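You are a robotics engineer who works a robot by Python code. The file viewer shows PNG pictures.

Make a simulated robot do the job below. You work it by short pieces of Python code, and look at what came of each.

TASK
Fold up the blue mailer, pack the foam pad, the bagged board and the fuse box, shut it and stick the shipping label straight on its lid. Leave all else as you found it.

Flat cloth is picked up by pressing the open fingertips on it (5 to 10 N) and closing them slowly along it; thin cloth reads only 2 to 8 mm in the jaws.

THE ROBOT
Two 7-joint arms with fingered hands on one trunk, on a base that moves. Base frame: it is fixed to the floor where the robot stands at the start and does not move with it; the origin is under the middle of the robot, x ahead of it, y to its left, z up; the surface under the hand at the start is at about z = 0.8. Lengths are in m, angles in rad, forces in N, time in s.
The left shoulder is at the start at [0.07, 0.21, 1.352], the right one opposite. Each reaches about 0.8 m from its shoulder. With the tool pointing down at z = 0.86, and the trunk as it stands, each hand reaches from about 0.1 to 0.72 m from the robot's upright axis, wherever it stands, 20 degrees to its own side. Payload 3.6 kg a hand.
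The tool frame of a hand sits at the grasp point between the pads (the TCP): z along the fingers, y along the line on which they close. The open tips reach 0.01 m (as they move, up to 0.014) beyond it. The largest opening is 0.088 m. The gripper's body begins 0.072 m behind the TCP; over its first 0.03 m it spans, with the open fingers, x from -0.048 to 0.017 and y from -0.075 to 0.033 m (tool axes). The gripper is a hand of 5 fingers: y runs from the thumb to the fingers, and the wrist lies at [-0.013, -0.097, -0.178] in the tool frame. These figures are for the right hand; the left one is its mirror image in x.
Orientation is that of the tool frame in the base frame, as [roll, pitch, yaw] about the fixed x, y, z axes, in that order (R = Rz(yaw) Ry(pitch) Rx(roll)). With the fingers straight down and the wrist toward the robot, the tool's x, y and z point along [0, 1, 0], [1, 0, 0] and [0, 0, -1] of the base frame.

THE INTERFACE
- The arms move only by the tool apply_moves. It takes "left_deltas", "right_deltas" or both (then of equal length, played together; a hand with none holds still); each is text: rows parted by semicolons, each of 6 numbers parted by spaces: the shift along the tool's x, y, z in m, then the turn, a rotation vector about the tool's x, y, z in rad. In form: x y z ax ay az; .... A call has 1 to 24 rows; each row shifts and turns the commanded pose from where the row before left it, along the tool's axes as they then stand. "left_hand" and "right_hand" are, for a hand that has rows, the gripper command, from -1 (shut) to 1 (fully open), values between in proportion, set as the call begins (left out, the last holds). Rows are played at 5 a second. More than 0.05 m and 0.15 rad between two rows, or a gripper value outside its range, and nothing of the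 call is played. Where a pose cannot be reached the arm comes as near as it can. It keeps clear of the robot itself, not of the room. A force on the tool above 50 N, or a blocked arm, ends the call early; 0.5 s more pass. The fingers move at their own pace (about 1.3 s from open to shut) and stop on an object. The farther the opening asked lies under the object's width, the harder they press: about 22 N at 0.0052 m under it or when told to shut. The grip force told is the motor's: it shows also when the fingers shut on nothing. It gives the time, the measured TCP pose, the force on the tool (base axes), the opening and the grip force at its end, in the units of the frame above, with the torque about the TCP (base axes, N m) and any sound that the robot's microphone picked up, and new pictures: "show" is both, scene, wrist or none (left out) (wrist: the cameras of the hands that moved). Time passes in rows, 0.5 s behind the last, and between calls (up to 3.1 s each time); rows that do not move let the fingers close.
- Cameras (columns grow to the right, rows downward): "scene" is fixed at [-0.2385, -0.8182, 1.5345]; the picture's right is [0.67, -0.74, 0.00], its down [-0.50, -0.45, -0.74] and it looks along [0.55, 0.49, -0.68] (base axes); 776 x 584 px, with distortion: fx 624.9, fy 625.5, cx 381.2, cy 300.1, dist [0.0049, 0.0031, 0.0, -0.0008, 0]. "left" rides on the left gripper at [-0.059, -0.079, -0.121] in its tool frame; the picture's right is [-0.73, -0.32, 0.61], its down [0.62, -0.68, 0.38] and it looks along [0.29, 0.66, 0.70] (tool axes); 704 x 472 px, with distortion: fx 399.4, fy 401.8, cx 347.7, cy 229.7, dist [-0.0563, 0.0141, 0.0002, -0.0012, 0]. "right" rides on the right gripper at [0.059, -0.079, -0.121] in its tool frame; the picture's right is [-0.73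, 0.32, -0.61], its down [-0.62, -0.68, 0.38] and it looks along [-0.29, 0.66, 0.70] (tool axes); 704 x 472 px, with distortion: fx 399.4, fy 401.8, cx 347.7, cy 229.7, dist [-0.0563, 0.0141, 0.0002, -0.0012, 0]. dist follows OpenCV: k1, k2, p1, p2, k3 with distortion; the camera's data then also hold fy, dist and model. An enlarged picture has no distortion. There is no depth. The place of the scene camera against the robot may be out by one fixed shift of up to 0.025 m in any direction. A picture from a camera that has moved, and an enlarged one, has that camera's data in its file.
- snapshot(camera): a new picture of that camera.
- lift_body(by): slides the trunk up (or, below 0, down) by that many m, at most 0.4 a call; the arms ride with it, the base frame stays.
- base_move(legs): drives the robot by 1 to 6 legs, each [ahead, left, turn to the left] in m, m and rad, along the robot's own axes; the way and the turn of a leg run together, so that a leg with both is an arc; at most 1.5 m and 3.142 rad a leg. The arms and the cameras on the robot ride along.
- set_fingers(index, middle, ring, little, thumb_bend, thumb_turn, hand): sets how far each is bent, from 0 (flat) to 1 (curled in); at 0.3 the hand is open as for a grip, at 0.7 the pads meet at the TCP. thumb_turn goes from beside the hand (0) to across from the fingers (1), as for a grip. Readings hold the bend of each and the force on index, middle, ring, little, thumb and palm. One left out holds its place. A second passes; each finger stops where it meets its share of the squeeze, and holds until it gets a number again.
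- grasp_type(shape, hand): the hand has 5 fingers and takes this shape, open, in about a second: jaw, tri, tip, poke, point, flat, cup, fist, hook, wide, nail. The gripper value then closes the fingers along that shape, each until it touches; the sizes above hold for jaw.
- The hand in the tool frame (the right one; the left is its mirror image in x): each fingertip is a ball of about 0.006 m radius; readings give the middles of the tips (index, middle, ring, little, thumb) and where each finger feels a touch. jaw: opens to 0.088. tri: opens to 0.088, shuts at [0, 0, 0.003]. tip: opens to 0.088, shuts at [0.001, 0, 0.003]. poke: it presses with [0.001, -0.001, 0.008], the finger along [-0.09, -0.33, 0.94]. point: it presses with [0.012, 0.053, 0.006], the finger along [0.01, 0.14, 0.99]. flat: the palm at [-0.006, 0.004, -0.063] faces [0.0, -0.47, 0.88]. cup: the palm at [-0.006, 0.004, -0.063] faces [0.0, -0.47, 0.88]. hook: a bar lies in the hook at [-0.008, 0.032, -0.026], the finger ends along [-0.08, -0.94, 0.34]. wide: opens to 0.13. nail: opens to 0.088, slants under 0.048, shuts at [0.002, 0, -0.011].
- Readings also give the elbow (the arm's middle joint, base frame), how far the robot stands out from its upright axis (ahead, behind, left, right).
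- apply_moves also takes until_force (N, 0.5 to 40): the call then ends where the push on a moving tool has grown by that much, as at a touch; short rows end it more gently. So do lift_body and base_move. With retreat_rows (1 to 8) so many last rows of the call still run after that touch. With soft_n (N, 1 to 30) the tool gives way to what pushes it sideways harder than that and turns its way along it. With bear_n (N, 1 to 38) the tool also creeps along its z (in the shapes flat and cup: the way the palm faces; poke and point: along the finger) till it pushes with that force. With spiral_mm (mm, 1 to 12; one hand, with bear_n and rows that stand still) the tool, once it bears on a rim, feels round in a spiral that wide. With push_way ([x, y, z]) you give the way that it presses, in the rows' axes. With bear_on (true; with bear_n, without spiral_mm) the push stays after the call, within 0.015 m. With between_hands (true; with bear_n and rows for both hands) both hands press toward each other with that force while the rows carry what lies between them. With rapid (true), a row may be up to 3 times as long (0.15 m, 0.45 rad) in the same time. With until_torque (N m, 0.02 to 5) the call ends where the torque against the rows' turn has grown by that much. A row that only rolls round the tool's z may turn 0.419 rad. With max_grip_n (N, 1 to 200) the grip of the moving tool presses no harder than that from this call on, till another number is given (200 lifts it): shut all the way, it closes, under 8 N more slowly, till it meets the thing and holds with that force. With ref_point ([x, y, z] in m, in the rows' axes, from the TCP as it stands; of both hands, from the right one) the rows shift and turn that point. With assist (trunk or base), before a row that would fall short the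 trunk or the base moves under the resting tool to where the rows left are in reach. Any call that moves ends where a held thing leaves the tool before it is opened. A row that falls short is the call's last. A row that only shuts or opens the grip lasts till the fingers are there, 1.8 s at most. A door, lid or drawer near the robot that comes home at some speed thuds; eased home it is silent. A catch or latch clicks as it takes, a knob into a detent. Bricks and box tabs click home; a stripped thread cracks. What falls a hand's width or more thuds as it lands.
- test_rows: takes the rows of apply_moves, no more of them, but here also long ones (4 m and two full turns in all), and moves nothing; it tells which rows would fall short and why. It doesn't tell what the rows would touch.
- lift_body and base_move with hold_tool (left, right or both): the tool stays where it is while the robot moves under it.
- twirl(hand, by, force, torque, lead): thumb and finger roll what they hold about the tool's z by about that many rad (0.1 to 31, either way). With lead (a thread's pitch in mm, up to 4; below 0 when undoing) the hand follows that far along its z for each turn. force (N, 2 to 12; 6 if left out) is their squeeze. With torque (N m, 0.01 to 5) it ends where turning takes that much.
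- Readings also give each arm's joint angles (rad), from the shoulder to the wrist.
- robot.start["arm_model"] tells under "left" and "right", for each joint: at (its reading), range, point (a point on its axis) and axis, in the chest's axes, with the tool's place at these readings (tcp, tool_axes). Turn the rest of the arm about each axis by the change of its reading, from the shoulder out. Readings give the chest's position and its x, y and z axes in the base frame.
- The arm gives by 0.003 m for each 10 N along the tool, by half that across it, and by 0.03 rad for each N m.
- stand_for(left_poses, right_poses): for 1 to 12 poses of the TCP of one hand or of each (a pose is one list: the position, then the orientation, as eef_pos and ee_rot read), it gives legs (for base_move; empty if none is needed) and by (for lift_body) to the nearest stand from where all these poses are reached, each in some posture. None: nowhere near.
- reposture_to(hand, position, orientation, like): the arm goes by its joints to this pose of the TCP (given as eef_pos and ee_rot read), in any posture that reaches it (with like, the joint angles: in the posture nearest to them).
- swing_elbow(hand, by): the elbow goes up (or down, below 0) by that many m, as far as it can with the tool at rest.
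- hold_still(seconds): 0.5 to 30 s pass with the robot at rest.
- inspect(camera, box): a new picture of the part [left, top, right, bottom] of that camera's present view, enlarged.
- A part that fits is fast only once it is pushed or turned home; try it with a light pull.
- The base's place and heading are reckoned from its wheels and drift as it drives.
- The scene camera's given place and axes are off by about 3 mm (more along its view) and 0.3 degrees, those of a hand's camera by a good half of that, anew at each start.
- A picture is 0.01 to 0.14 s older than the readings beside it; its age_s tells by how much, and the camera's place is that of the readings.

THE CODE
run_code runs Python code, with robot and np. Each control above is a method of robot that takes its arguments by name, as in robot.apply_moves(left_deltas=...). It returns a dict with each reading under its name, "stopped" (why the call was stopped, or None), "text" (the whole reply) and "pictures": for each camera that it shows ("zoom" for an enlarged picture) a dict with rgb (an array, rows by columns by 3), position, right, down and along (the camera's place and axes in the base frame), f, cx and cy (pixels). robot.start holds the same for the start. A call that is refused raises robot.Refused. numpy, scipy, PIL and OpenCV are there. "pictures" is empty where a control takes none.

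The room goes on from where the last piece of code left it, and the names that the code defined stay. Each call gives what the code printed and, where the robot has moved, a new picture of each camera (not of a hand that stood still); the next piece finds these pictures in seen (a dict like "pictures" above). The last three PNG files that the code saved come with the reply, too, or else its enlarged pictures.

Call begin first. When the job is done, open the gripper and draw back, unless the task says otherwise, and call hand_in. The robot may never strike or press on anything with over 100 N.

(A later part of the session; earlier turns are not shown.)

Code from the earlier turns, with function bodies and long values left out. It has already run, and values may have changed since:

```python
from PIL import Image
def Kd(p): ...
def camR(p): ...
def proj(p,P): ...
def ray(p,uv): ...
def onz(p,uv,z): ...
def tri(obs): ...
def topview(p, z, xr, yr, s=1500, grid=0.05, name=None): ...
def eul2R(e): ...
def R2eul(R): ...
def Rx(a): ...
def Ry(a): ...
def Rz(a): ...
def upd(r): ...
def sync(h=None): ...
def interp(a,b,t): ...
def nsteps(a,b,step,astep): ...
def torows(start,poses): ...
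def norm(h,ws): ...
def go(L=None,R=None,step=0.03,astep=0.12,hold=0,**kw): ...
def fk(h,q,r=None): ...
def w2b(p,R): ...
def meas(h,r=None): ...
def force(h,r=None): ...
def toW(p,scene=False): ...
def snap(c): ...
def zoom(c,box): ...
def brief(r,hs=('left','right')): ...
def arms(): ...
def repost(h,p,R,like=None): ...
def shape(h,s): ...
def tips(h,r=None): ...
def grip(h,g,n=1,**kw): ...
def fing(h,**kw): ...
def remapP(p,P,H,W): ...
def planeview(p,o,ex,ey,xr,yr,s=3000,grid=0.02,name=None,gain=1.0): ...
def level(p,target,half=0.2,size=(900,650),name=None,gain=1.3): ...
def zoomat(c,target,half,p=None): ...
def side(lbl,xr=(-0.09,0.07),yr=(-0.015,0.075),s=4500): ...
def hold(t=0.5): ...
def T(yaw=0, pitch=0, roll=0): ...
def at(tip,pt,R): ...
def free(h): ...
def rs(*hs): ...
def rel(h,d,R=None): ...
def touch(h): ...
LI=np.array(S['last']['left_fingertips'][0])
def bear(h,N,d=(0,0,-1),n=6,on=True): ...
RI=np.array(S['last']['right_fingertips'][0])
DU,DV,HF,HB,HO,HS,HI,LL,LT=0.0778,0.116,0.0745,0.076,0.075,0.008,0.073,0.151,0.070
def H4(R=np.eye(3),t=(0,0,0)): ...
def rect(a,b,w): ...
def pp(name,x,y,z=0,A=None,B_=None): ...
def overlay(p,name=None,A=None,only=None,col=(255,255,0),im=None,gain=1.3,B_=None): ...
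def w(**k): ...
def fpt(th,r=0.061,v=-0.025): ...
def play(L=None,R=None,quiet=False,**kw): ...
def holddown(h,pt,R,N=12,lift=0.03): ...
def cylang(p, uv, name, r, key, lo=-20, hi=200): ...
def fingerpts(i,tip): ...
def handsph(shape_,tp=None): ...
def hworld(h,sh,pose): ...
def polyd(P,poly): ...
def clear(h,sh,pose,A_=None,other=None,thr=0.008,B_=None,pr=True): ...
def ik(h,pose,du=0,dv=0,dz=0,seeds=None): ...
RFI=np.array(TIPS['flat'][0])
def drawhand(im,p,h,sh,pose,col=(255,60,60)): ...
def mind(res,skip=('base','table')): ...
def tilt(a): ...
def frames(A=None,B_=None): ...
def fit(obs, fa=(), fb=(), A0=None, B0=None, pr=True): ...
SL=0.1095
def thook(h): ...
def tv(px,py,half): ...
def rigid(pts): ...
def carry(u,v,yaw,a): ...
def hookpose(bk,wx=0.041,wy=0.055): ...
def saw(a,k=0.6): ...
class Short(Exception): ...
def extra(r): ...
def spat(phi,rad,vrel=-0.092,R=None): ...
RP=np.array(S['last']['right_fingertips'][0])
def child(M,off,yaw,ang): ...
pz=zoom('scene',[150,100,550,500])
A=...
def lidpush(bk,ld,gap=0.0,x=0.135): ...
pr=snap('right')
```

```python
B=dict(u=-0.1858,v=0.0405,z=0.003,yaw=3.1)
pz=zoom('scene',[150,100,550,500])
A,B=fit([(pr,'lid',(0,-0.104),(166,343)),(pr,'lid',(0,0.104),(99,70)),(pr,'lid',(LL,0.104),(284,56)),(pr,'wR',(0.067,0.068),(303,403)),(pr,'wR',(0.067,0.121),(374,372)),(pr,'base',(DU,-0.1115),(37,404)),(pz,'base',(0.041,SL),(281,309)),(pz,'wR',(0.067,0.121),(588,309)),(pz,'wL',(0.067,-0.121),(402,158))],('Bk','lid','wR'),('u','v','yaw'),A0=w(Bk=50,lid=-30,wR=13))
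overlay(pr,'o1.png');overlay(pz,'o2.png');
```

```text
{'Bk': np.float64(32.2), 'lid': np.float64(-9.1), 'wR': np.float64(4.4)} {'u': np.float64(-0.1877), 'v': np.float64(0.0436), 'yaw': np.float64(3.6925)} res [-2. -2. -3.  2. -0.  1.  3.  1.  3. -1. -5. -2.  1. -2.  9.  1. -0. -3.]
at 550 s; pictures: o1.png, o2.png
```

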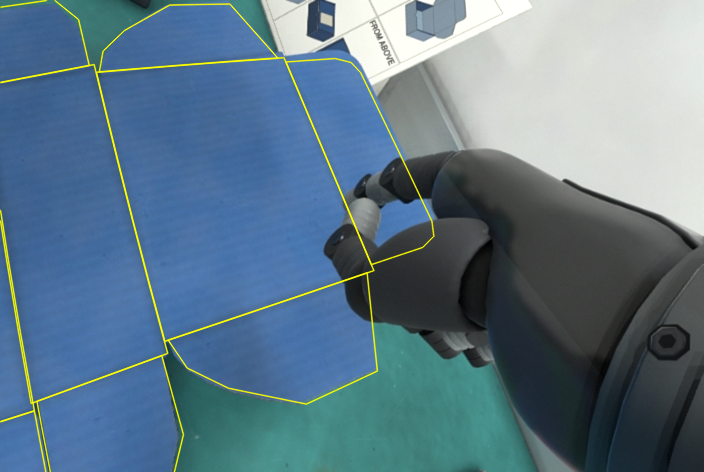

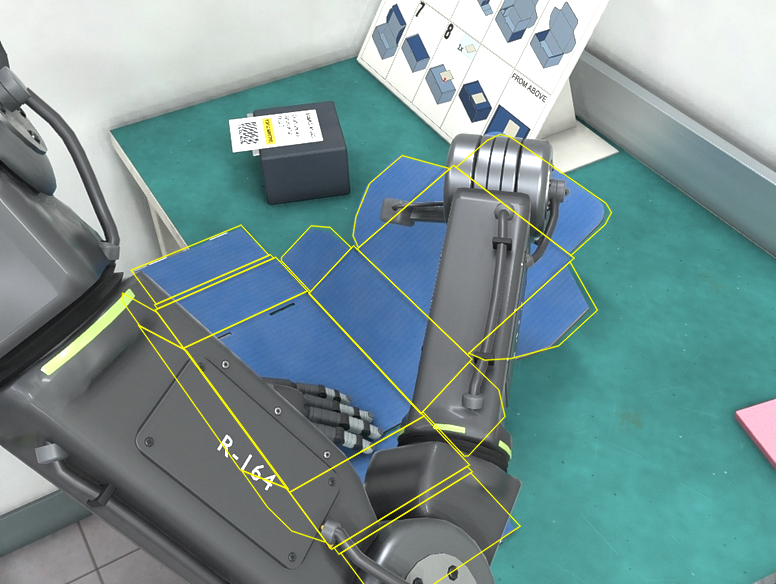

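```python
rs('right')
r=go(R=[([-0.03,-0.20,0.16],T(55,12))],step=0.025);rs('right')
shape('right','flat');hold(1.0)
Rs=T(76,20)
ws=[at(RFI,q,Rs) for q in([0.04,-0.17,0.12],[0.04,-0.16,0.028],[0.04,-0.02,0.02])]
for p_ in ws: print(ik('right',p_)[0]);clear('right','flat',p_,other=('left','flat',meas('left')),thr=0.015)
r=go(R=ws[:2],step=0.02);rs('right')
r=go(R=ws[2],step=0.01,until_force=3);print(tips('right'))
r=go(R=[spat(p_,0.113-(p_-17)*0.00015) for p_ in(17,25,33,41,49,57,65,73,81,89,97,105,112)],step=0.01);print(r['left_finger forces'],touch('right'))
pr=snap('right');overlay(pr,'o1.png',A=w(Bk=116,lid=0),only=['base','Bk','eBR','oR']);
```

```text
R p [-0.0293 -0.2004  0.1598] err [ 0.7 -0.4 -0.2] 0.2deg F [ 0.3  0.7 -0.1] w 0.0 ff [0.0, 0.0, 0.0, 0.1, 0.0, 0.0]
0.0
right flat | 
0.095
right flat | 
0.009
right flat | wR/palm:3 wR/index1:10 table/middle3:13 table/index3:14 wR/thumb1:14 table/ring3:14
  >> right hand out of reach, approached as far as the arm can: row 10 (row 10: the arm is stretched; short by 0.009 m and 0.0 rad)
L p [-0.2367 -0.0324 -0.0212] err [0. 0. 0.] 0.0deg F [-1.2  2.1 13.1] w 0.0804 ff [0.0, 13.0, 0.1, 0.1, 0.1, 0.1]
R p [ 0.0327 -0.231   0.0102] err [0. 0. 0.] 0.0deg F [-1.2 -0.1  0.4] w 0.0 ff [0.0, 0.1, 0.0, 0.0, 0.1, 0.0]
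Traceback (most recent call last):
  File "code74", line 8, in <module>
    r=go(R=ws[:2],step=0.02);rs('right')
  File "code3", line 78, in go
    return play(PL if L is not None else None,PR if R is not None else None,**kw)
  File "code31", line 21, in play
    extra(r);i+=24
    ~~~~~^^^
  File "code61", line 7, in extra
    sync();brief(r);raise Short('fell short')
                    ^^^^^^^^^^^^^^^^^^^^^^^^^
Short: fell short
at 557 s; pictures: scene, right
```

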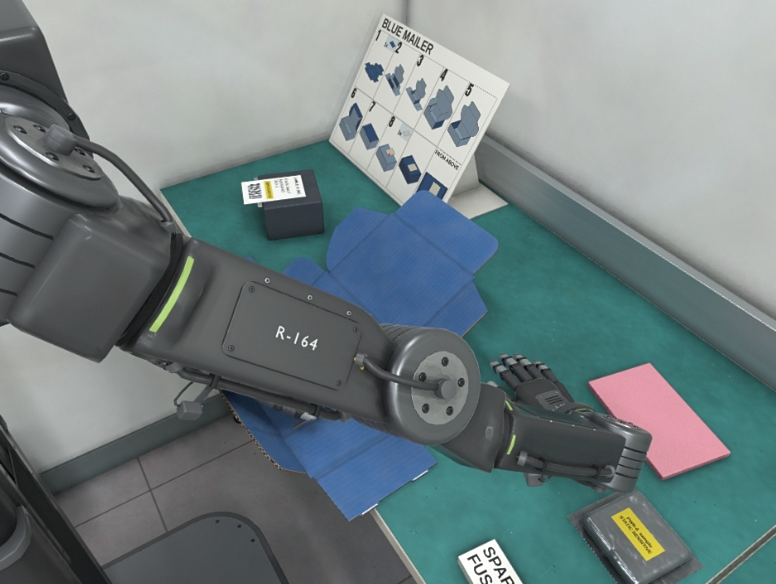

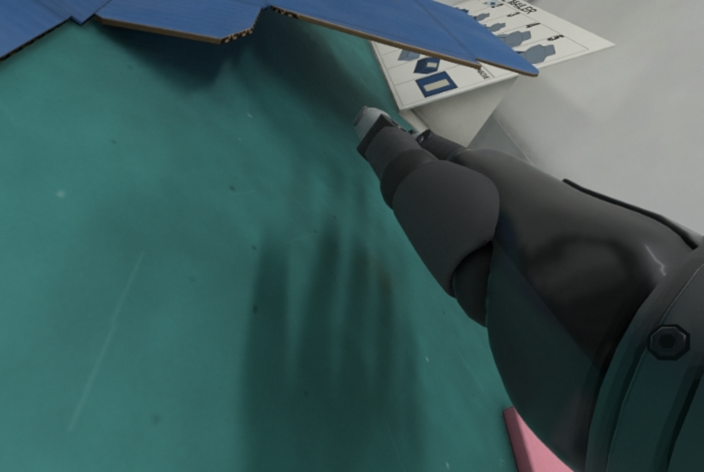

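```python
R66=T(66,18)
ws=[at(RFI,q,R66) for q in([0.04,-0.15,0.028],[0.04,-0.025,0.02])]
for p_ in ws: print(ik('right',p_)[0]);clear('right','flat',p_,other=('left','flat',meas('left')),thr=0.015)
r=go(R=ws[:1],step=0.02);rs('right')
r=go(R=ws[1],step=0.01,until_force=3);print(tips('right'))
r=go(R=[spat(p_,0.113-(p_-17)*0.00015,R=T(min(76,66+(p_-17)*0.4),19)) for p_ in(17,25,33,41,49,57,65,73,81,89,97,105,112)],step=0.01);print(r['left_finger forces'],touch('right'))
pr=snap('right');overlay(pr,'o1.png',A=w(Bk=116,lid=0),only=['base','Bk','eBR','oR']);
```

```text
0.0
right flat | 
0.0
right flat | wR/palm:-4 wR/index1:4 wR/thumb1:7 wR/thumb2:9 wR/middle1:9 table/middle3:13 table/index3:14 table/ring3:14 wR/ring1:15
R p [ 0.0197 -0.2189 -0.0174] err [-0.3 -0.6 -1.3] 0.5deg F [0.  0.7 0.5] w 0.0 ff [0.0, 0.1, 0.0, 0.2, 0.1, 0.0]
R p [ 0.0207 -0.0934 -0.0236] err [ 0.7 -0.1  0.5] 0.6deg F [-0.4 -0.6  0.5] w 0.0 ff [0.0, 0.1, 0.1, 0.0, 0.1, 0.1]
[[ 0.0396 -0.0262  0.0223]
 [ 0.0605 -0.025   0.0194]
 [ 0.0742 -0.0401  0.0214]
 [ 0.0833 -0.0663  0.0247]
 [ 0.0025 -0.0507  0.0288]]
R p [-0.1172 -0.0845  0.0416] err [-1.1 -0.8  0.2] 0.5deg F [1.6 0.2 0.7] w 0.0 ff [0.0, 0.1, 0.0, 0.1, 2.0, 0.1]
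[0.0, 11.8, 0.0, 0.0, 0.1, 0.1] right_touch: [-, -, -, -, [0.039, 0.0427, -0.037]]
at 570 s; pictures: scene, right, o1.png
```

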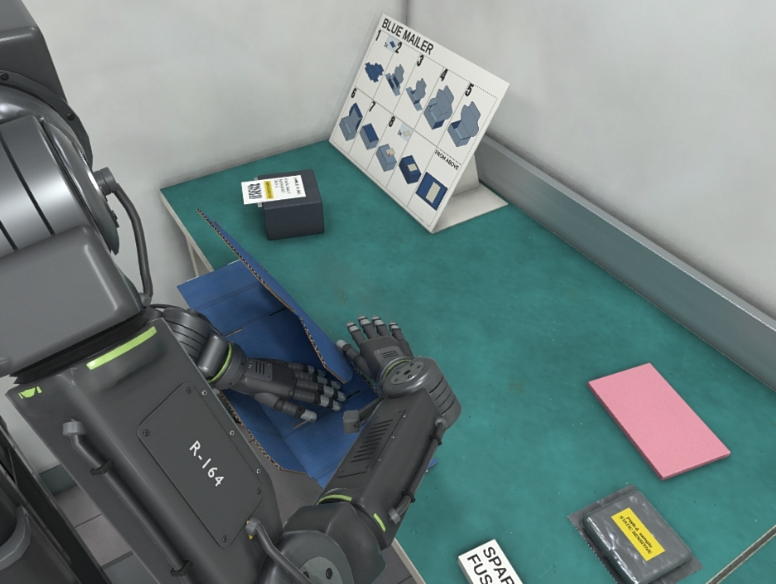

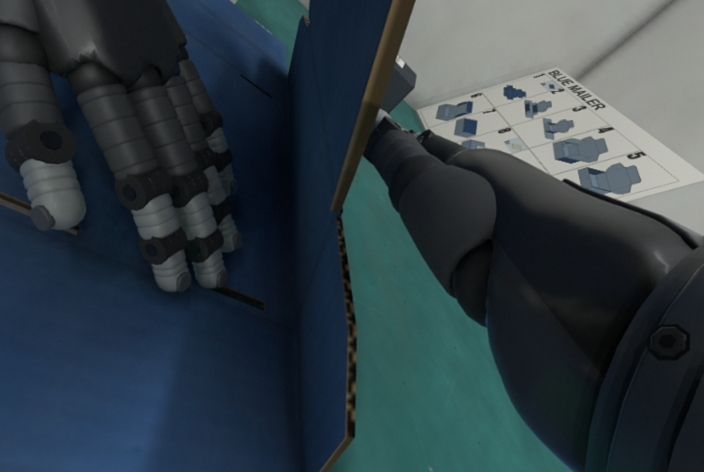

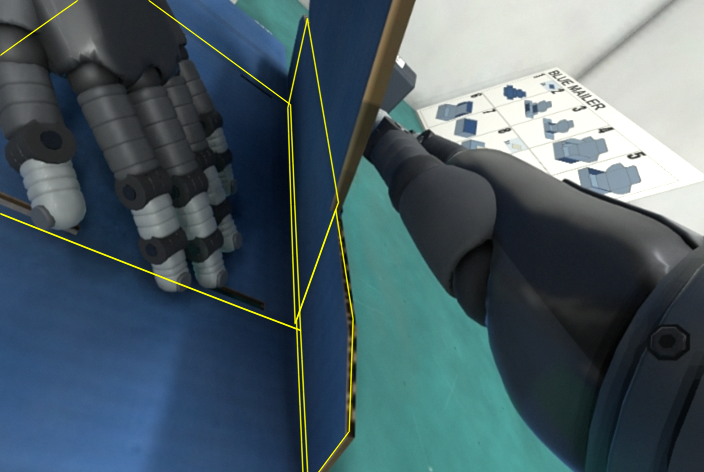

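```python
R76=T(76,19)
r=go(R=[spat(p_,0.099,R=R76) for p_ in(118,123)],step=0.006)
r=go(R=[spat(p_,0.102,R=R76) for p_ in(115,105,95,85,75,66)],step=0.008);rs('right')
pr=snap('right');overlay(pr,'o1.png',A=w(Bk=88,lid=-3));overlay(zoom('scene',[150,100,550,500]),'o2.png',A=w(Bk=88,lid=-3));
```

```text
R p [-0.1331 -0.0847  0.034 ] err [-0.2  0.2  1.2] 0.5deg F [2.5 0.1 0.8] w 0.0 ff [0.0, 0.1, 0.1, 0.0, 1.8, 0.0]
R p [-0.0378 -0.0778  0.0434] err [-0.   0.9  0.4] 0.3deg F [ 0.7 -0.3 -0.3] w 0.0 ff [0.0, 0.0, 0.0, 0.0, 0.0, 0.0]
at 576 s; pictures: scene, right, o1.png, o2.png
```

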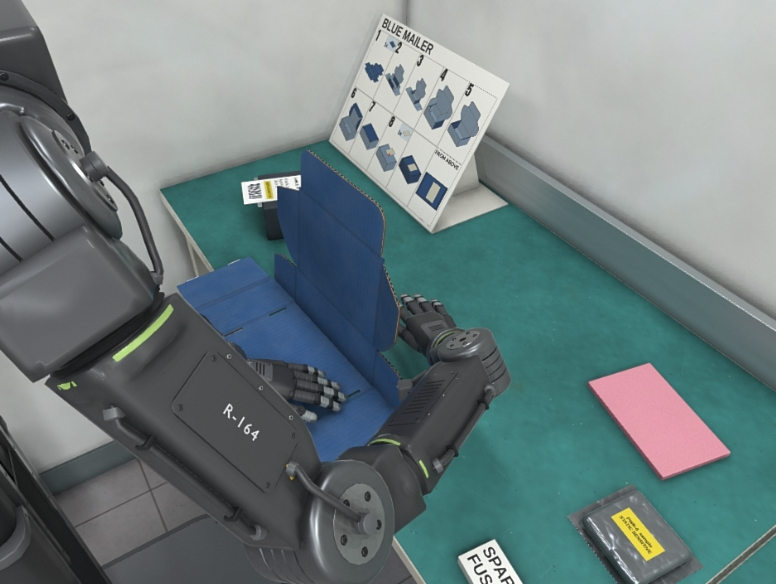

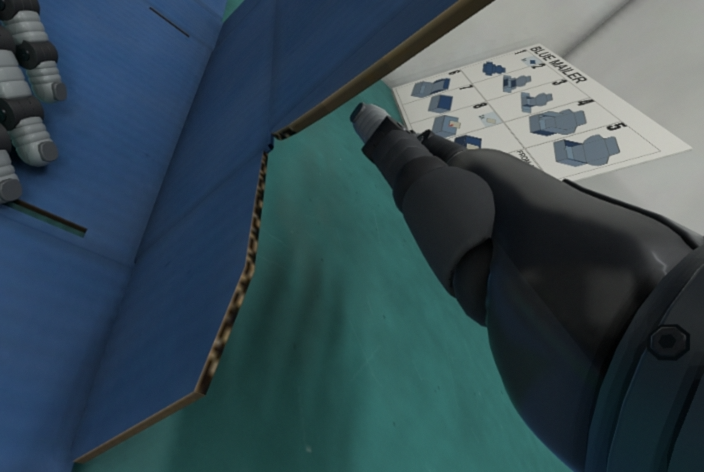

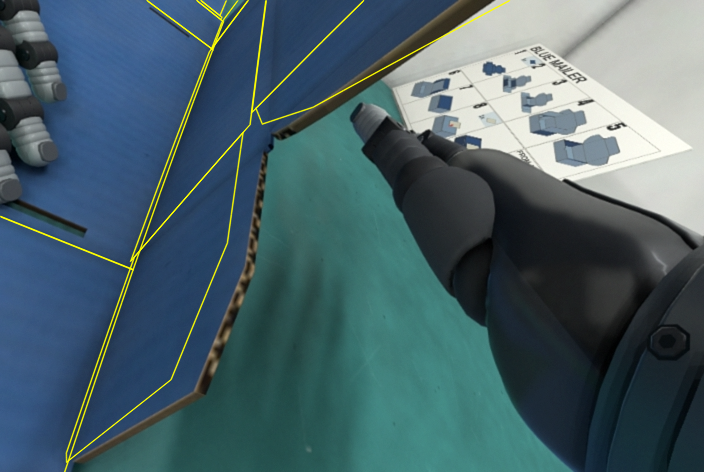

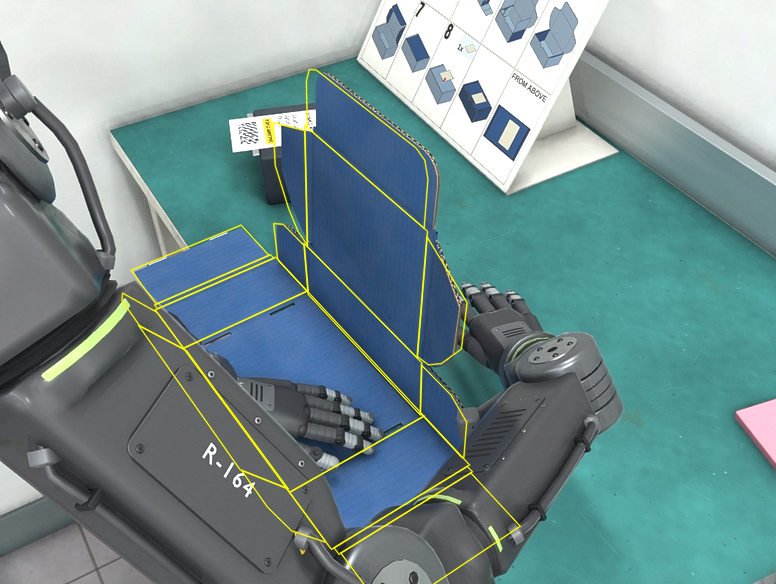

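```python
A.update(Bk=82,lid=0,wR=13)
sync('left');rs('right')
r=go(L=[rel('left',[-0.005,0,0.04]),rel('left',[-0.04,0.06,0.10],T(-20,5))],R=[rel('right',[0.0,-0.08,0.02]),rel('right',[0,-0.19,0.08],T(60,15))],step=0.02);rs()
r=go(L=([-0.27,0.28,0.12],T(-15,10)),R=([-0.24,-0.24,0.14],T(20,10)));rs()
shape('left','poke');shape('right','poke');hold(0.5)
pl=snap('left');pr=snap('right');arms()
a=topview(pl,0.003,(-0.32,0.0),(-0.25,0.35),s=1300);b=topview(pr,0.003,(-0.32,0.0),(-0.25,0.35),s=1300)
Image.fromarray(np.hstack([a,b])).save('top.png')
overlay(zoom('scene',[150,100,550,550]),'o2.png');
```

```text
L p [-0.2748  0.0256  0.076 ] err [ 0.5 -2.5 -2.9] 2.0deg F [-0.2 -0.4  0.4] w 0.0804 ff [0.1, 0.0, 0.0, 0.0, 0.1, 0.1]
R p [-0.0381 -0.2691  0.1233] err [-0.3 -1.2 -0.1] 0.5deg F [ 0.1 -0.7 -0.1] w 0.0 ff [0.0, 0.0, 0.0, 0.0, 0.1, 0.0]
L p [-0.269   0.282   0.1194] err [ 1.   2.  -0.6] 0.2deg F [ 0.2  0.5 -0.1] w 0.0804 ff [0.1, 0.0, 0.0, 0.0, 0.0, 0.0]
R p [-0.2386 -0.2386  0.1398] err [ 1.4  1.4 -0.2] 0.3deg F [-0.3 -0.2  0.4] w 0.0 ff [0.1, 0.1, 0.1, 0.0, 0.0, 0.0]
left q [-0.977, 1.625, -0.435, 2.421, -0.904, -0.866, 1.998] elbowW [-0.415   0.5212  0.4978]
right q [-0.998, 0.642, 0.166, 2.492, 0.4, -0.63, 0.11] elbowW [-0.6217 -0.3938  0.3561]
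chestW [-0.5018  0.0047  0.515 ] base [-0.1761, -0.2437, -0.275]
at 585 s; pictures: scene, right, left, top.png, o2.png
```

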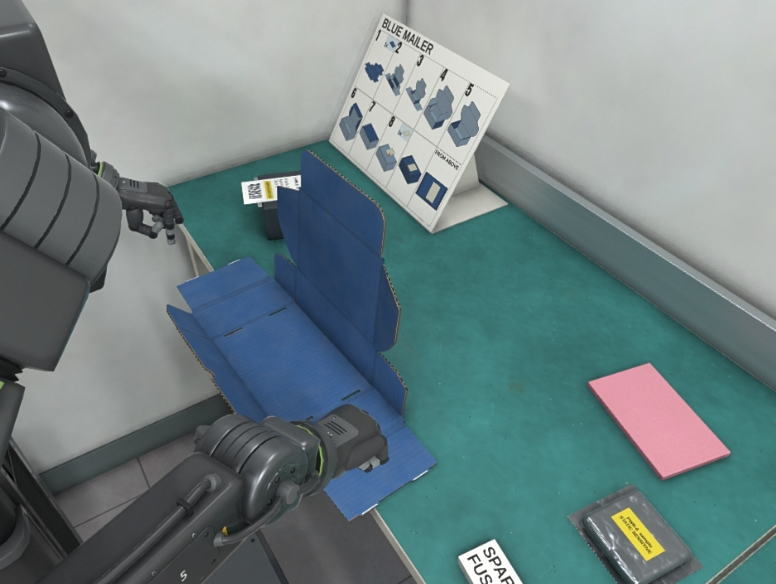

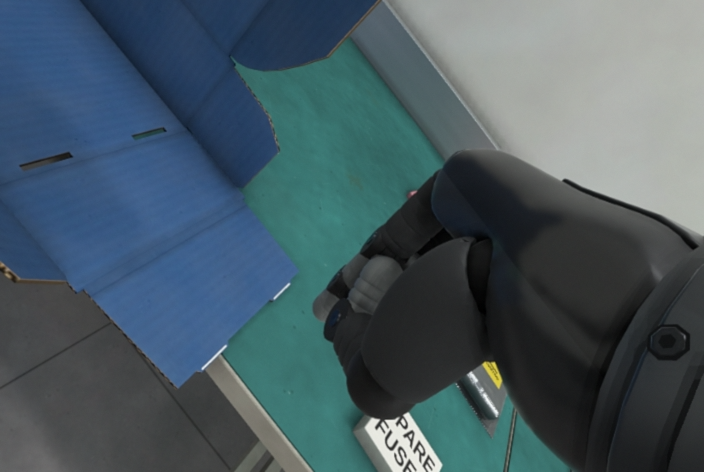

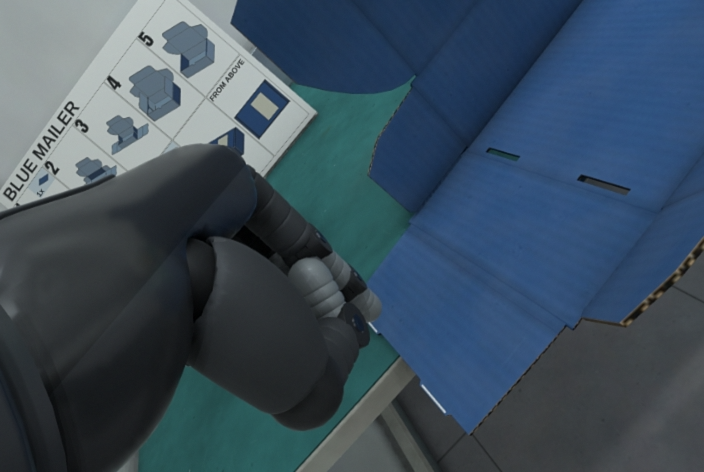

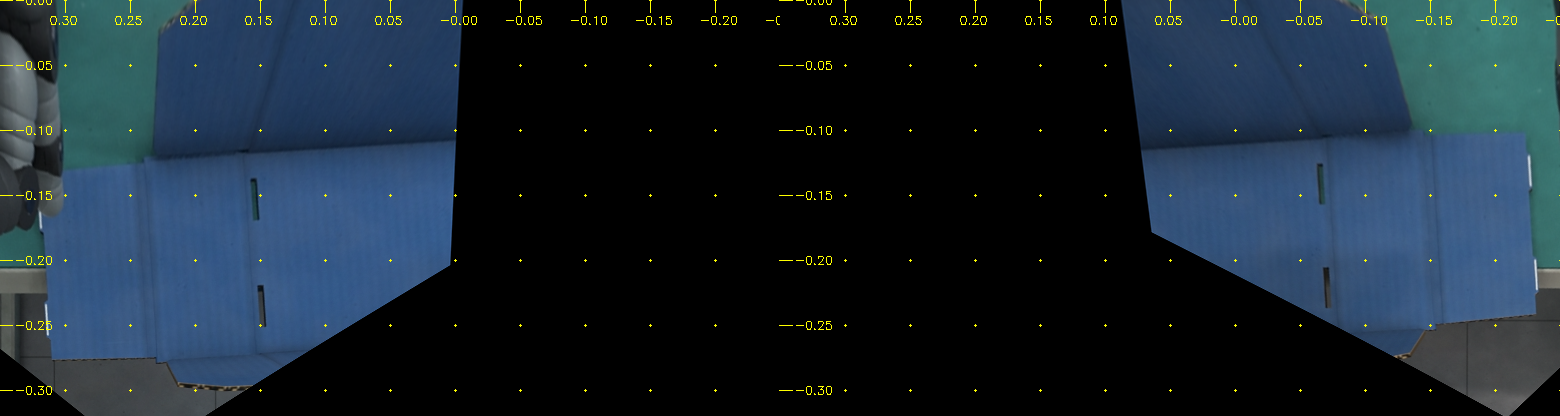

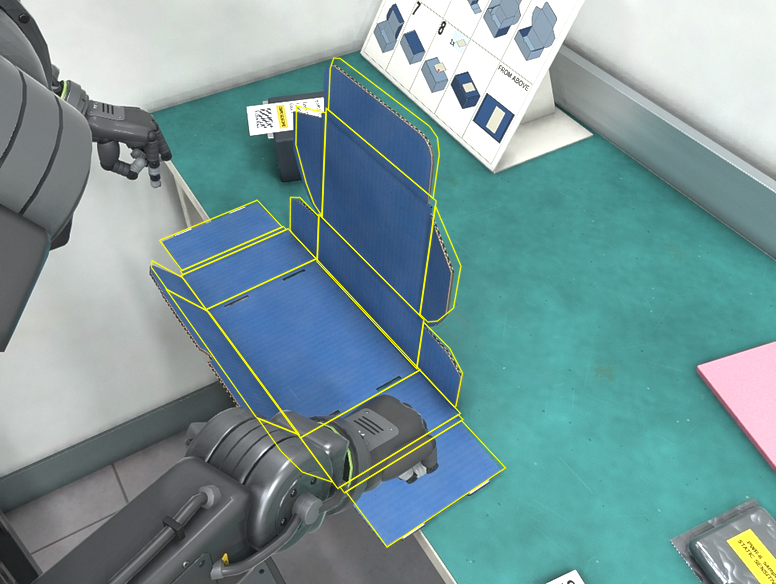

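```python
r=upd(robot.base_move(legs=[[-0.06,0,0]]));extra(r)
r=upd(robot.lift_body(by=0.02));extra(r);sync();arms()
e=pp('iL',HI+0.018,0.0);e[0]=-0.182;e[2]=0.05
r=go(L=at(LI,e,T(-30,8)));rs('left')
e[2]=0.014
r=go(L=at(LI,e,T(-30,8)),step=0.015);rs('left')
r=go(L=rel('left',[0,0,-0.012]),step=0.002,until_force=2.5);sync('left')
pw=[float(x) for x in T(0,8).T@np.array([0,0,-1.])]
r=go(L=rel('left',[0,-0.041,0]),step=0.005,bear_n=2,push_way=pw);sync('left');print(tips('left')[0])
r=go(L=[rel('left',[0,0.005,0.004]),rel('left',[-0.03,0.01,0.07])]);rs('left')
overlay(zoom('scene',[150,100,550,550]),'o2.png',B_=dict(B,v=B['v']-0.03));
```

```text
left q [-0.97, 1.62, -0.44, 2.421, -0.902, -0.866, 1.993] elbowW [-0.4719  0.5214  0.5165]
right q [-0.998, 0.642, 0.166, 2.491, 0.398, -0.628, 0.11] elbowW [-0.6815 -0.3953  0.3797]
chestW [-0.5624  0.0033  0.5353] base [-0.2412, -0.2259, -0.272]
L p [-0.1805  0.3342  0.0537] err [-0.  -0.1  1.4] 0.1deg F [ 0.4 -0.1 -1.1] w 0.0 ff [0.0, 0.1, 0.1, 0.0, 0.1, 0.0]
L p [-0.1795  0.3329  0.0162] err [ 1.  -1.4 -0.1] 0.2deg F [ 0.3 -0.2  0.1] w 0.0 ff [0.1, 0.0, 0.0, 0.0, 0.1, 0.1]
  STOP: stopped in row 6 (left hand): the force on the tool changed by as much as was asked; the commanded pose now li
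L p [-0.1795  0.3338  0.0099] err [0. 0. 0.] 0.0deg F [-0.4 -0.   2.1] w 0.0 ff [1.6, 0.0, 0.0, 0.1, 0.0, 0.0]
L p [-0.1806  0.2925  0.0085] err [-1.1 -0.3 -1.4] 0.1deg F [-0.1  1.4  1.2] w 0.0 ff [2.0, 0.1, 0.0, 0.0, 0.1, 0.1]
[-0.1813  0.291   0.0054]
L p [-0.2105  0.3019  0.0795] err [ 0.1 -0.6  1. ] 0.0deg F [-0.6 -0.4  0. ] w 0.0 ff [0.0, 0.0, 0.0, 0.1, 0.1, 0.1]
at 597 s; pictures: scene, right, left, o2.png
```

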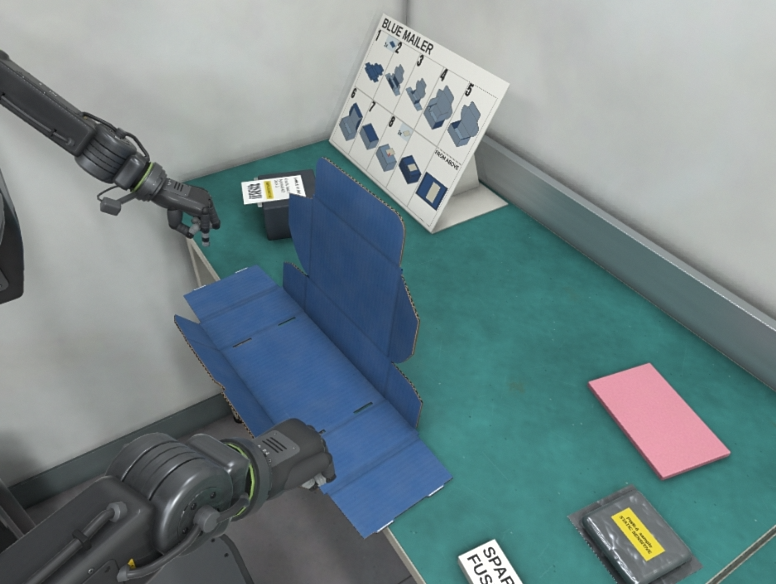

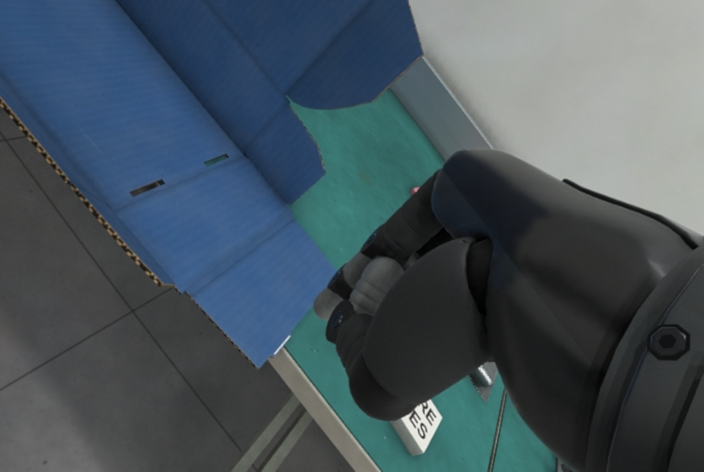

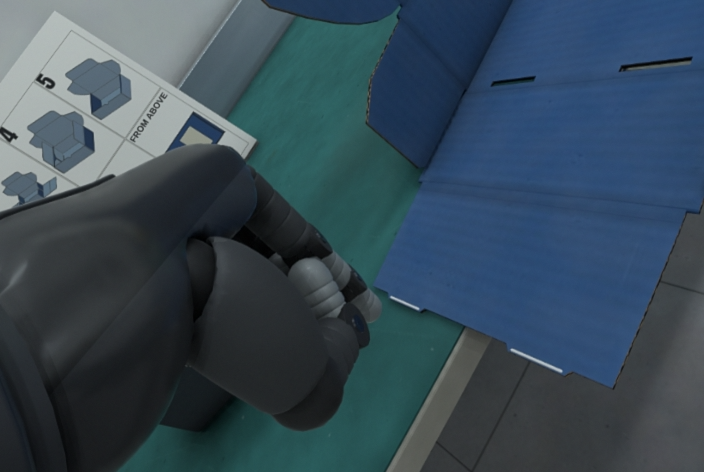

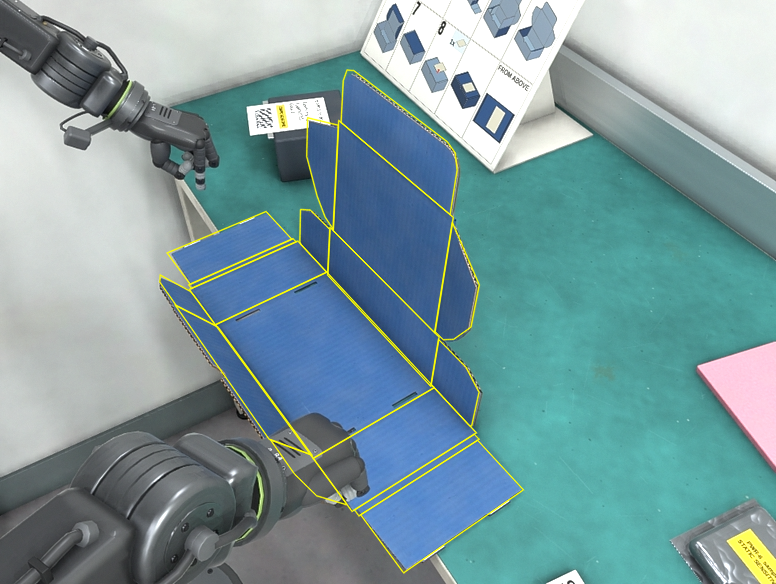

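```python
B.update(v=0.012)
rs()
RL=T(-5,20);RR=T(5,20)
r=go(L=at(LI,[-0.30,0.252,0.05],RL),R=at(RI,[-0.29,-0.228,0.05],RR));rs()
clear('left','poke',at(LI,[-0.229,0.252,-0.002],RL),B_=dict(B,u=-0.15,yaw=0),thr=0.012)
r=go(L=at(LI,[-0.30,0.252,-0.002],RL),R=at(RI,[-0.29,-0.228,-0.002],RR),step=0.012,until_force=3);rs()
r=go(L=[at(LI,[-0.28,0.252,-0.002],RL),at(LI,[-0.229,0.252,-0.002],RL)],R=[at(RI,[-0.275,-0.228,-0.002],RR),at(RI,[-0.229,-0.228,-0.002],RR)],step=0.006,until_force=4)
r=go(L=[rel('left',[-0.012,0,0.003]),rel('left',[-0.03,0,0.13])],R=[rel('right',[-0.012,0,0.003]),rel('right',[-0.03,0,0.13])]);rs()
B=dict(u=-0.15,v=0.012,z=0.003,yaw=0)
pl=snap('left');pr=snap('right');arms()
a=topview(pl,0.003,(-0.30,0.0),(-0.3,0.3),s=1300);b=topview(pr,0.003,(-0.30,0.0),(-0.3,0.3),s=1300)
Image.fromarray(np.hstack([a,b])).save('top.png')
```

```text
L p [-0.3     0.2544  0.051 ] err [-0.3  0.5 -1.4] 0.5deg F [ 0.5  0.2 -0.8] w 0.0 ff [0.0, 0.1, 0.0, 0.0, 0.0, 0.0]
R p [-0.2914 -0.2309  0.0528] err [-0.8 -0.4  0.8] 0.3deg F [-0.7 -0.7  0. ] w 0.0 ff [0.1, 0.1, 0.1, 0.0, 0.0, 0.1]
left poke | iL/index3:-1 iL/index2:4
L p [-0.3009  0.2551  0.001 ] err [-1.3  1.2  0.6] 0.2deg F [ 0.  -0.5 -0.2] w 0.0 ff [0.0, 0.0, 0.0, 0.1, 0.0, 0.0]
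R p [-0.2888 -0.231   0.    ] err [ 1.9 -0.5 -0. ] 0.4deg F [ 1.  -0.6 -0.4] w 0.0 ff [0.0, 0.1, 0.0, 0.0, 0.0, 0.1]
L p [-0.2279  0.253  -0.0001] err [ 0.7 -0.9 -0.5] 0.3deg F [0.2 0.3 0.6] w 0.0 ff [0.4, 0.0, 0.0, 0.0, 0.0, 0.1]
R p [-0.2303 -0.2305 -0.0008] err [-0.6 -0.1 -0.8] 0.2deg F [ 1.   0.2 -0.1] w 0.0 ff [0.3, 0.1, 0.1, 0.0, 0.0, 0.0]
L p [-0.2589  0.2523  0.1295] err [-0.3 -1.6 -0.9] 0.3deg F [0.  0.7 0.3] w 0.0 ff [0.1, 0.0, 0.0, 0.0, 0.0, 0.1]
R p [-0.2608 -0.2311  0.1303] err [-1.2 -0.6  0.3] 0.3deg F [-0.6  0.3  0.7] w 0.0 ff [0.1, 0.0, 0.0, 0.0, 0.1, 0.1]
left q [-0.756, 1.031, -0.337, 2.328, -0.709, -0.719, 1.484] elbowW [-0.5798  0.4714  0.3947]
right q [-0.857, 0.248, 0.073, 2.346, 0.152, -0.49, 0.075] elbowW [-0.6974 -0.2839  0.3172]
chestW [-0.5621  0.0047  0.5336] base [-0.2412, -0.2259, -0.272]
at 607 s; pictures: scene, right, left, top.png
```

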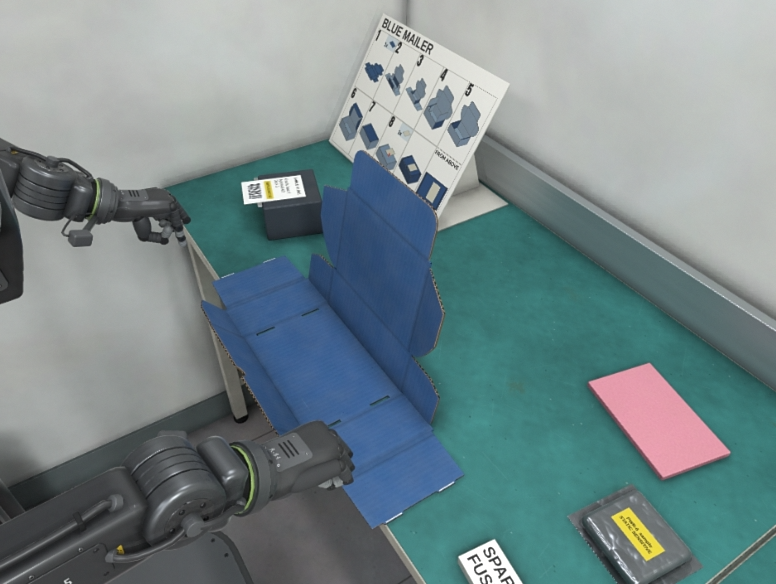

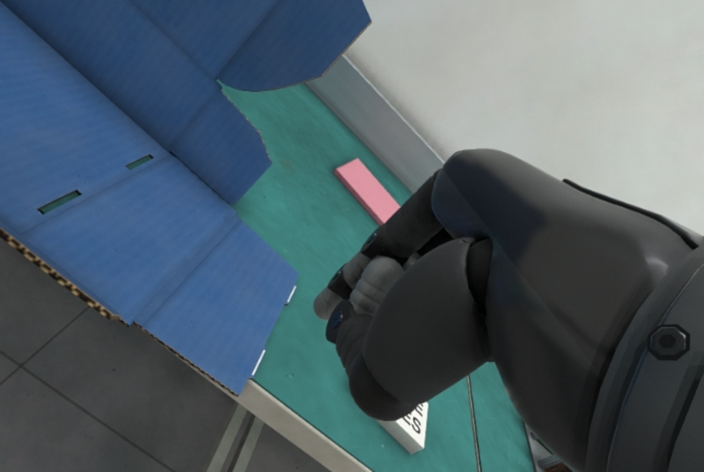

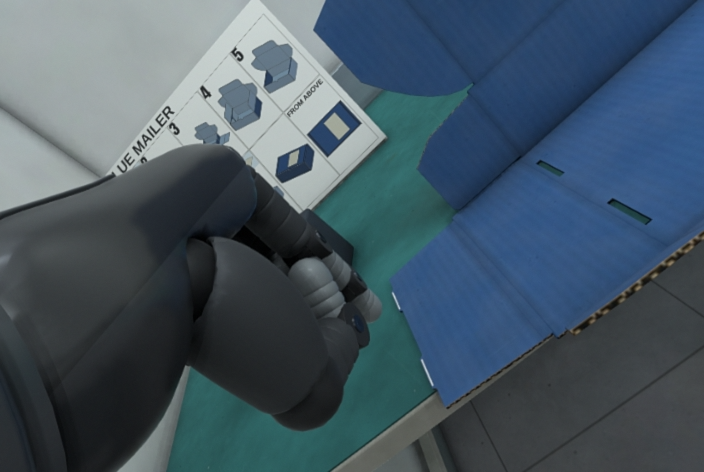

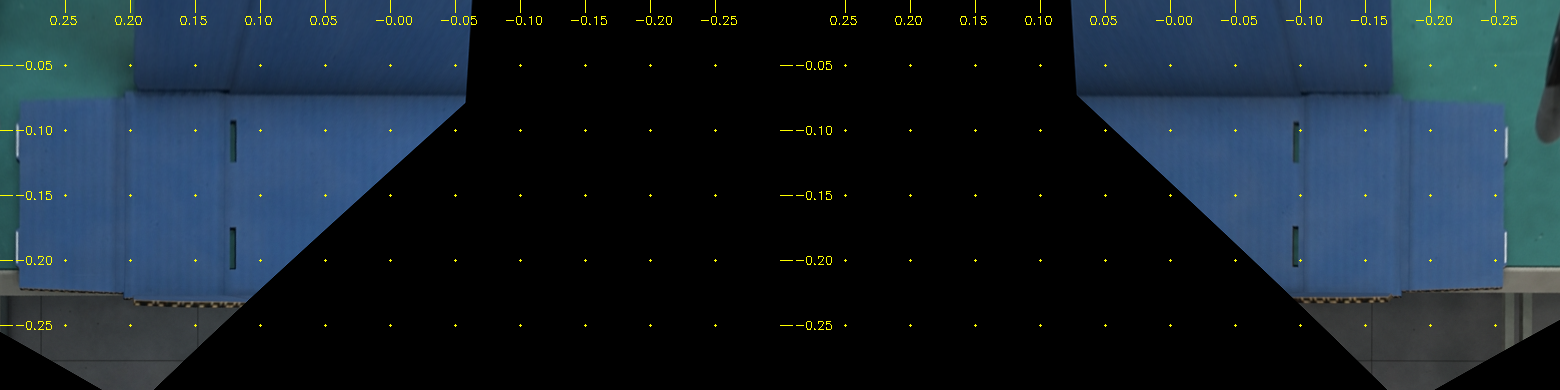

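```python
shape('left','jaw');shape('right','point')
def hold2(h,rel_uv,yaw,N=16,pitch=1.5,via=True):
    k='L' if h=='left' else 'R';R=T(yaw+B['yaw'],pitch);q=pp('base',rel_uv[0],rel_uv[1],0)
    if via: go(**{k:(q+[0,0,0.115],R)},quiet=True,**{h+'_hand':1.0});rs(h)
    r=go(**{k:(q+[0,0,0.022],R)},step=0.015,until_force=4 if not via else 40,quiet=True);rs(h)
    go(**{k:rel(h,[0,0,-0.02])},step=0.002,until_force=3)
    r=bear(h,N,n=7);return r
Lh=(pp('base',0.02,0.03,0.008),T(-85,1.5));print(ik('left',Lh))
Rq=T(5,25)
def fpush(th,gap=0,r_=0.056): return at(RP,pp('F',r_,0.0,-0.009-gap,w(F=th)),Rq)
for th in(57,90,128):
    clear('left','jaw',Lh,w(F=th),thr=0.015);print(ik('right',fpush(th))[0]);clear('right','point',fpush(th),w(F=th),other=('left','jaw',Lh),thr=0.015)
r=go(L=([-0.17,0.15,0.15],T(-60,5)),left_hand=1.0);rs('left')
r=hold2('left',(0.02,0.03),-85)
```

```text
(np.float64(0.0), array([ 0.64,  0.47, -1.28,  1.3 ,  1.4 , -0.72, -0.98]), array([-0.32,  0.33,  0.31]))
left jaw | base/thumb3:0 base/middle3:1 base/index3:2 table/thumb3:3 base/ring3:4 table/middle3:4 table/index3:5 table/ring3:7 Bk/little3:14 base/middle2:14
0.0
right point | F/index2:2 F/index3:2 F/index1:11
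left jaw | base/thumb3:0 base/middle3:1 base/index3:2 table/thumb3:3 base/ring3:4 table/middle3:4 table/index3:5 table/ring3:7 Bk/little3:14 base/middle2:14
0.0
right point | F/index3:3 F/index2:8
left jaw | base/thumb3:0 base/middle3:1 base/index3:2 table/thumb3:3 base/ring3:4 table/middle3:4 table/index3:5 table/ring3:7 Bk/little3:14 base/middle2:14
0.0
right point | F/index3:1 F/index2:12
L p [-0.1673  0.1493  0.1492] err [ 2.7 -0.7 -0.8] 0.3deg F [-0.6  0.3  0.1] w 0.0867 ff [0.0, 0.0, 0.0, 0.0, 0.0, 0.0]
  STOP: stopped in row 10 (left hand): the force on the tool changed by as much as was asked; the commanded pose now l
L p [-0.1284  0.0439  0.0116] err [0. 0. 0.] 0.0deg F [-0.2 -0.1  1.1] w 0.087 ff [0.0, 0.7, 0.1, 0.1, 0.7, 0.1]
L p [-0.1265  0.0423  0.0108] err [ 1.9 -1.6 -0.8] 0.7deg F [-0.1  3.3 16.1] w 0.0809 ff [0.1, 10.4, 0.0, 0.1, 6.0, 0.1]
at 622 s; pictures: scene, left
```

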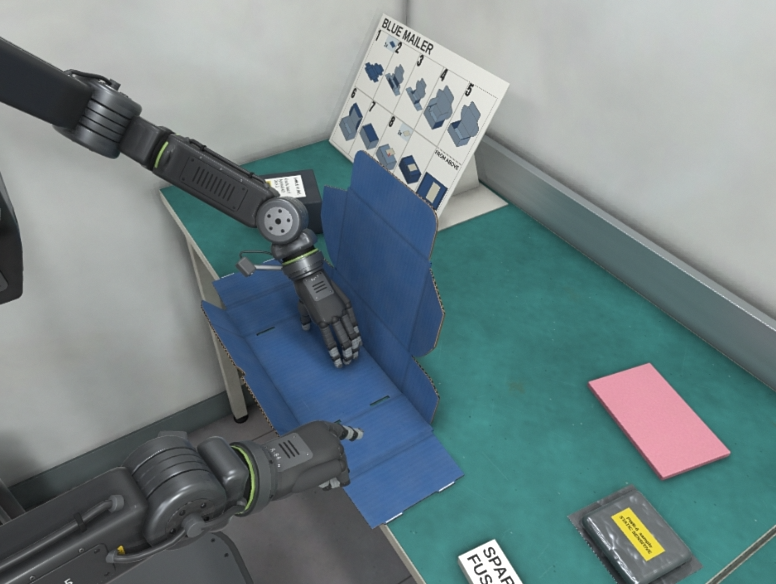

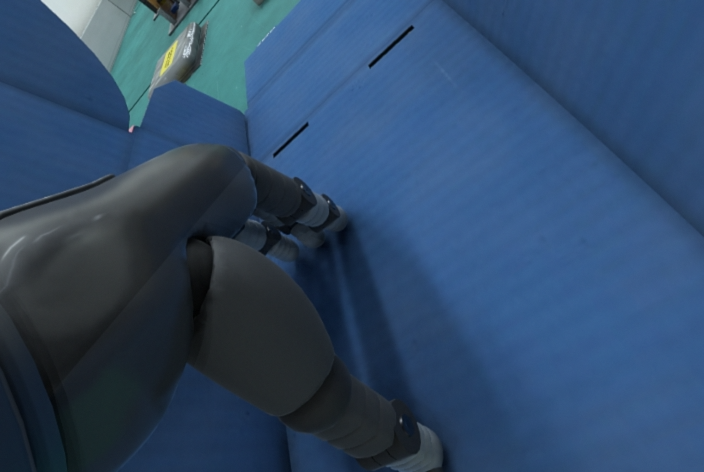

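```python
rs('right')
r=go(R=[at(RP,[-0.33,-0.06,0.14],Rq),at(RP,[-0.32,0.012,0.09],Rq),fpush(52,0.025)],step=0.025);rs('right')
r=go(R=[fpush(t) for t in(55,65,75,85,95,105,115,122,128)],step=0.006);print(touch('right'),tips('right')[0],r['left_finger forces'])
overlay(snap('left'),'o1.png',A=w(F=125))
r=go(R=[fpush(t) for t in(120,110,100,90,80,72)],step=0.008);rs('right')
overlay(zoom('scene',[170,140,520,540]),'o2.png',A=w(F=87));overlay(snap('right'),'o3.png',A=w(F=87));
```

```text
R p [-0.3336 -0.0028  0.0015] err [ 2.   0.5 -1.2] 0.3deg F [ 0.  -0.4  0.4] w 0.0 ff [0.1, 0.0, 0.1, 0.0, 0.1, 0.1]
R p [-0.2468 -0.0022  0.0289] err [0.1 1.1 1.5] 0.7deg F [-4.3  0.3  0.7] w 0.0 ff [4.0, 0.0, 0.0, 0.1, 0.0, 0.0]
right_touch: [[0.0086, 0.0592, 0.004], -, -, -, -] [-0.2002  0.0147  0.0519] [0.1, 8.2, 0.1, 0.0, 6.9, 0.0]
R p [-0.3015 -0.0047  0.0295] err [-1.6 -1.4 -0.1] 0.5deg F [-0.8  0.9  0.6] w 0.0806 ff [0.0, 0.0, 0.1, 0.0, 0.0, 0.0]
at 639 s; pictures: scene, right, o1.png, o2.png, o3.png
```

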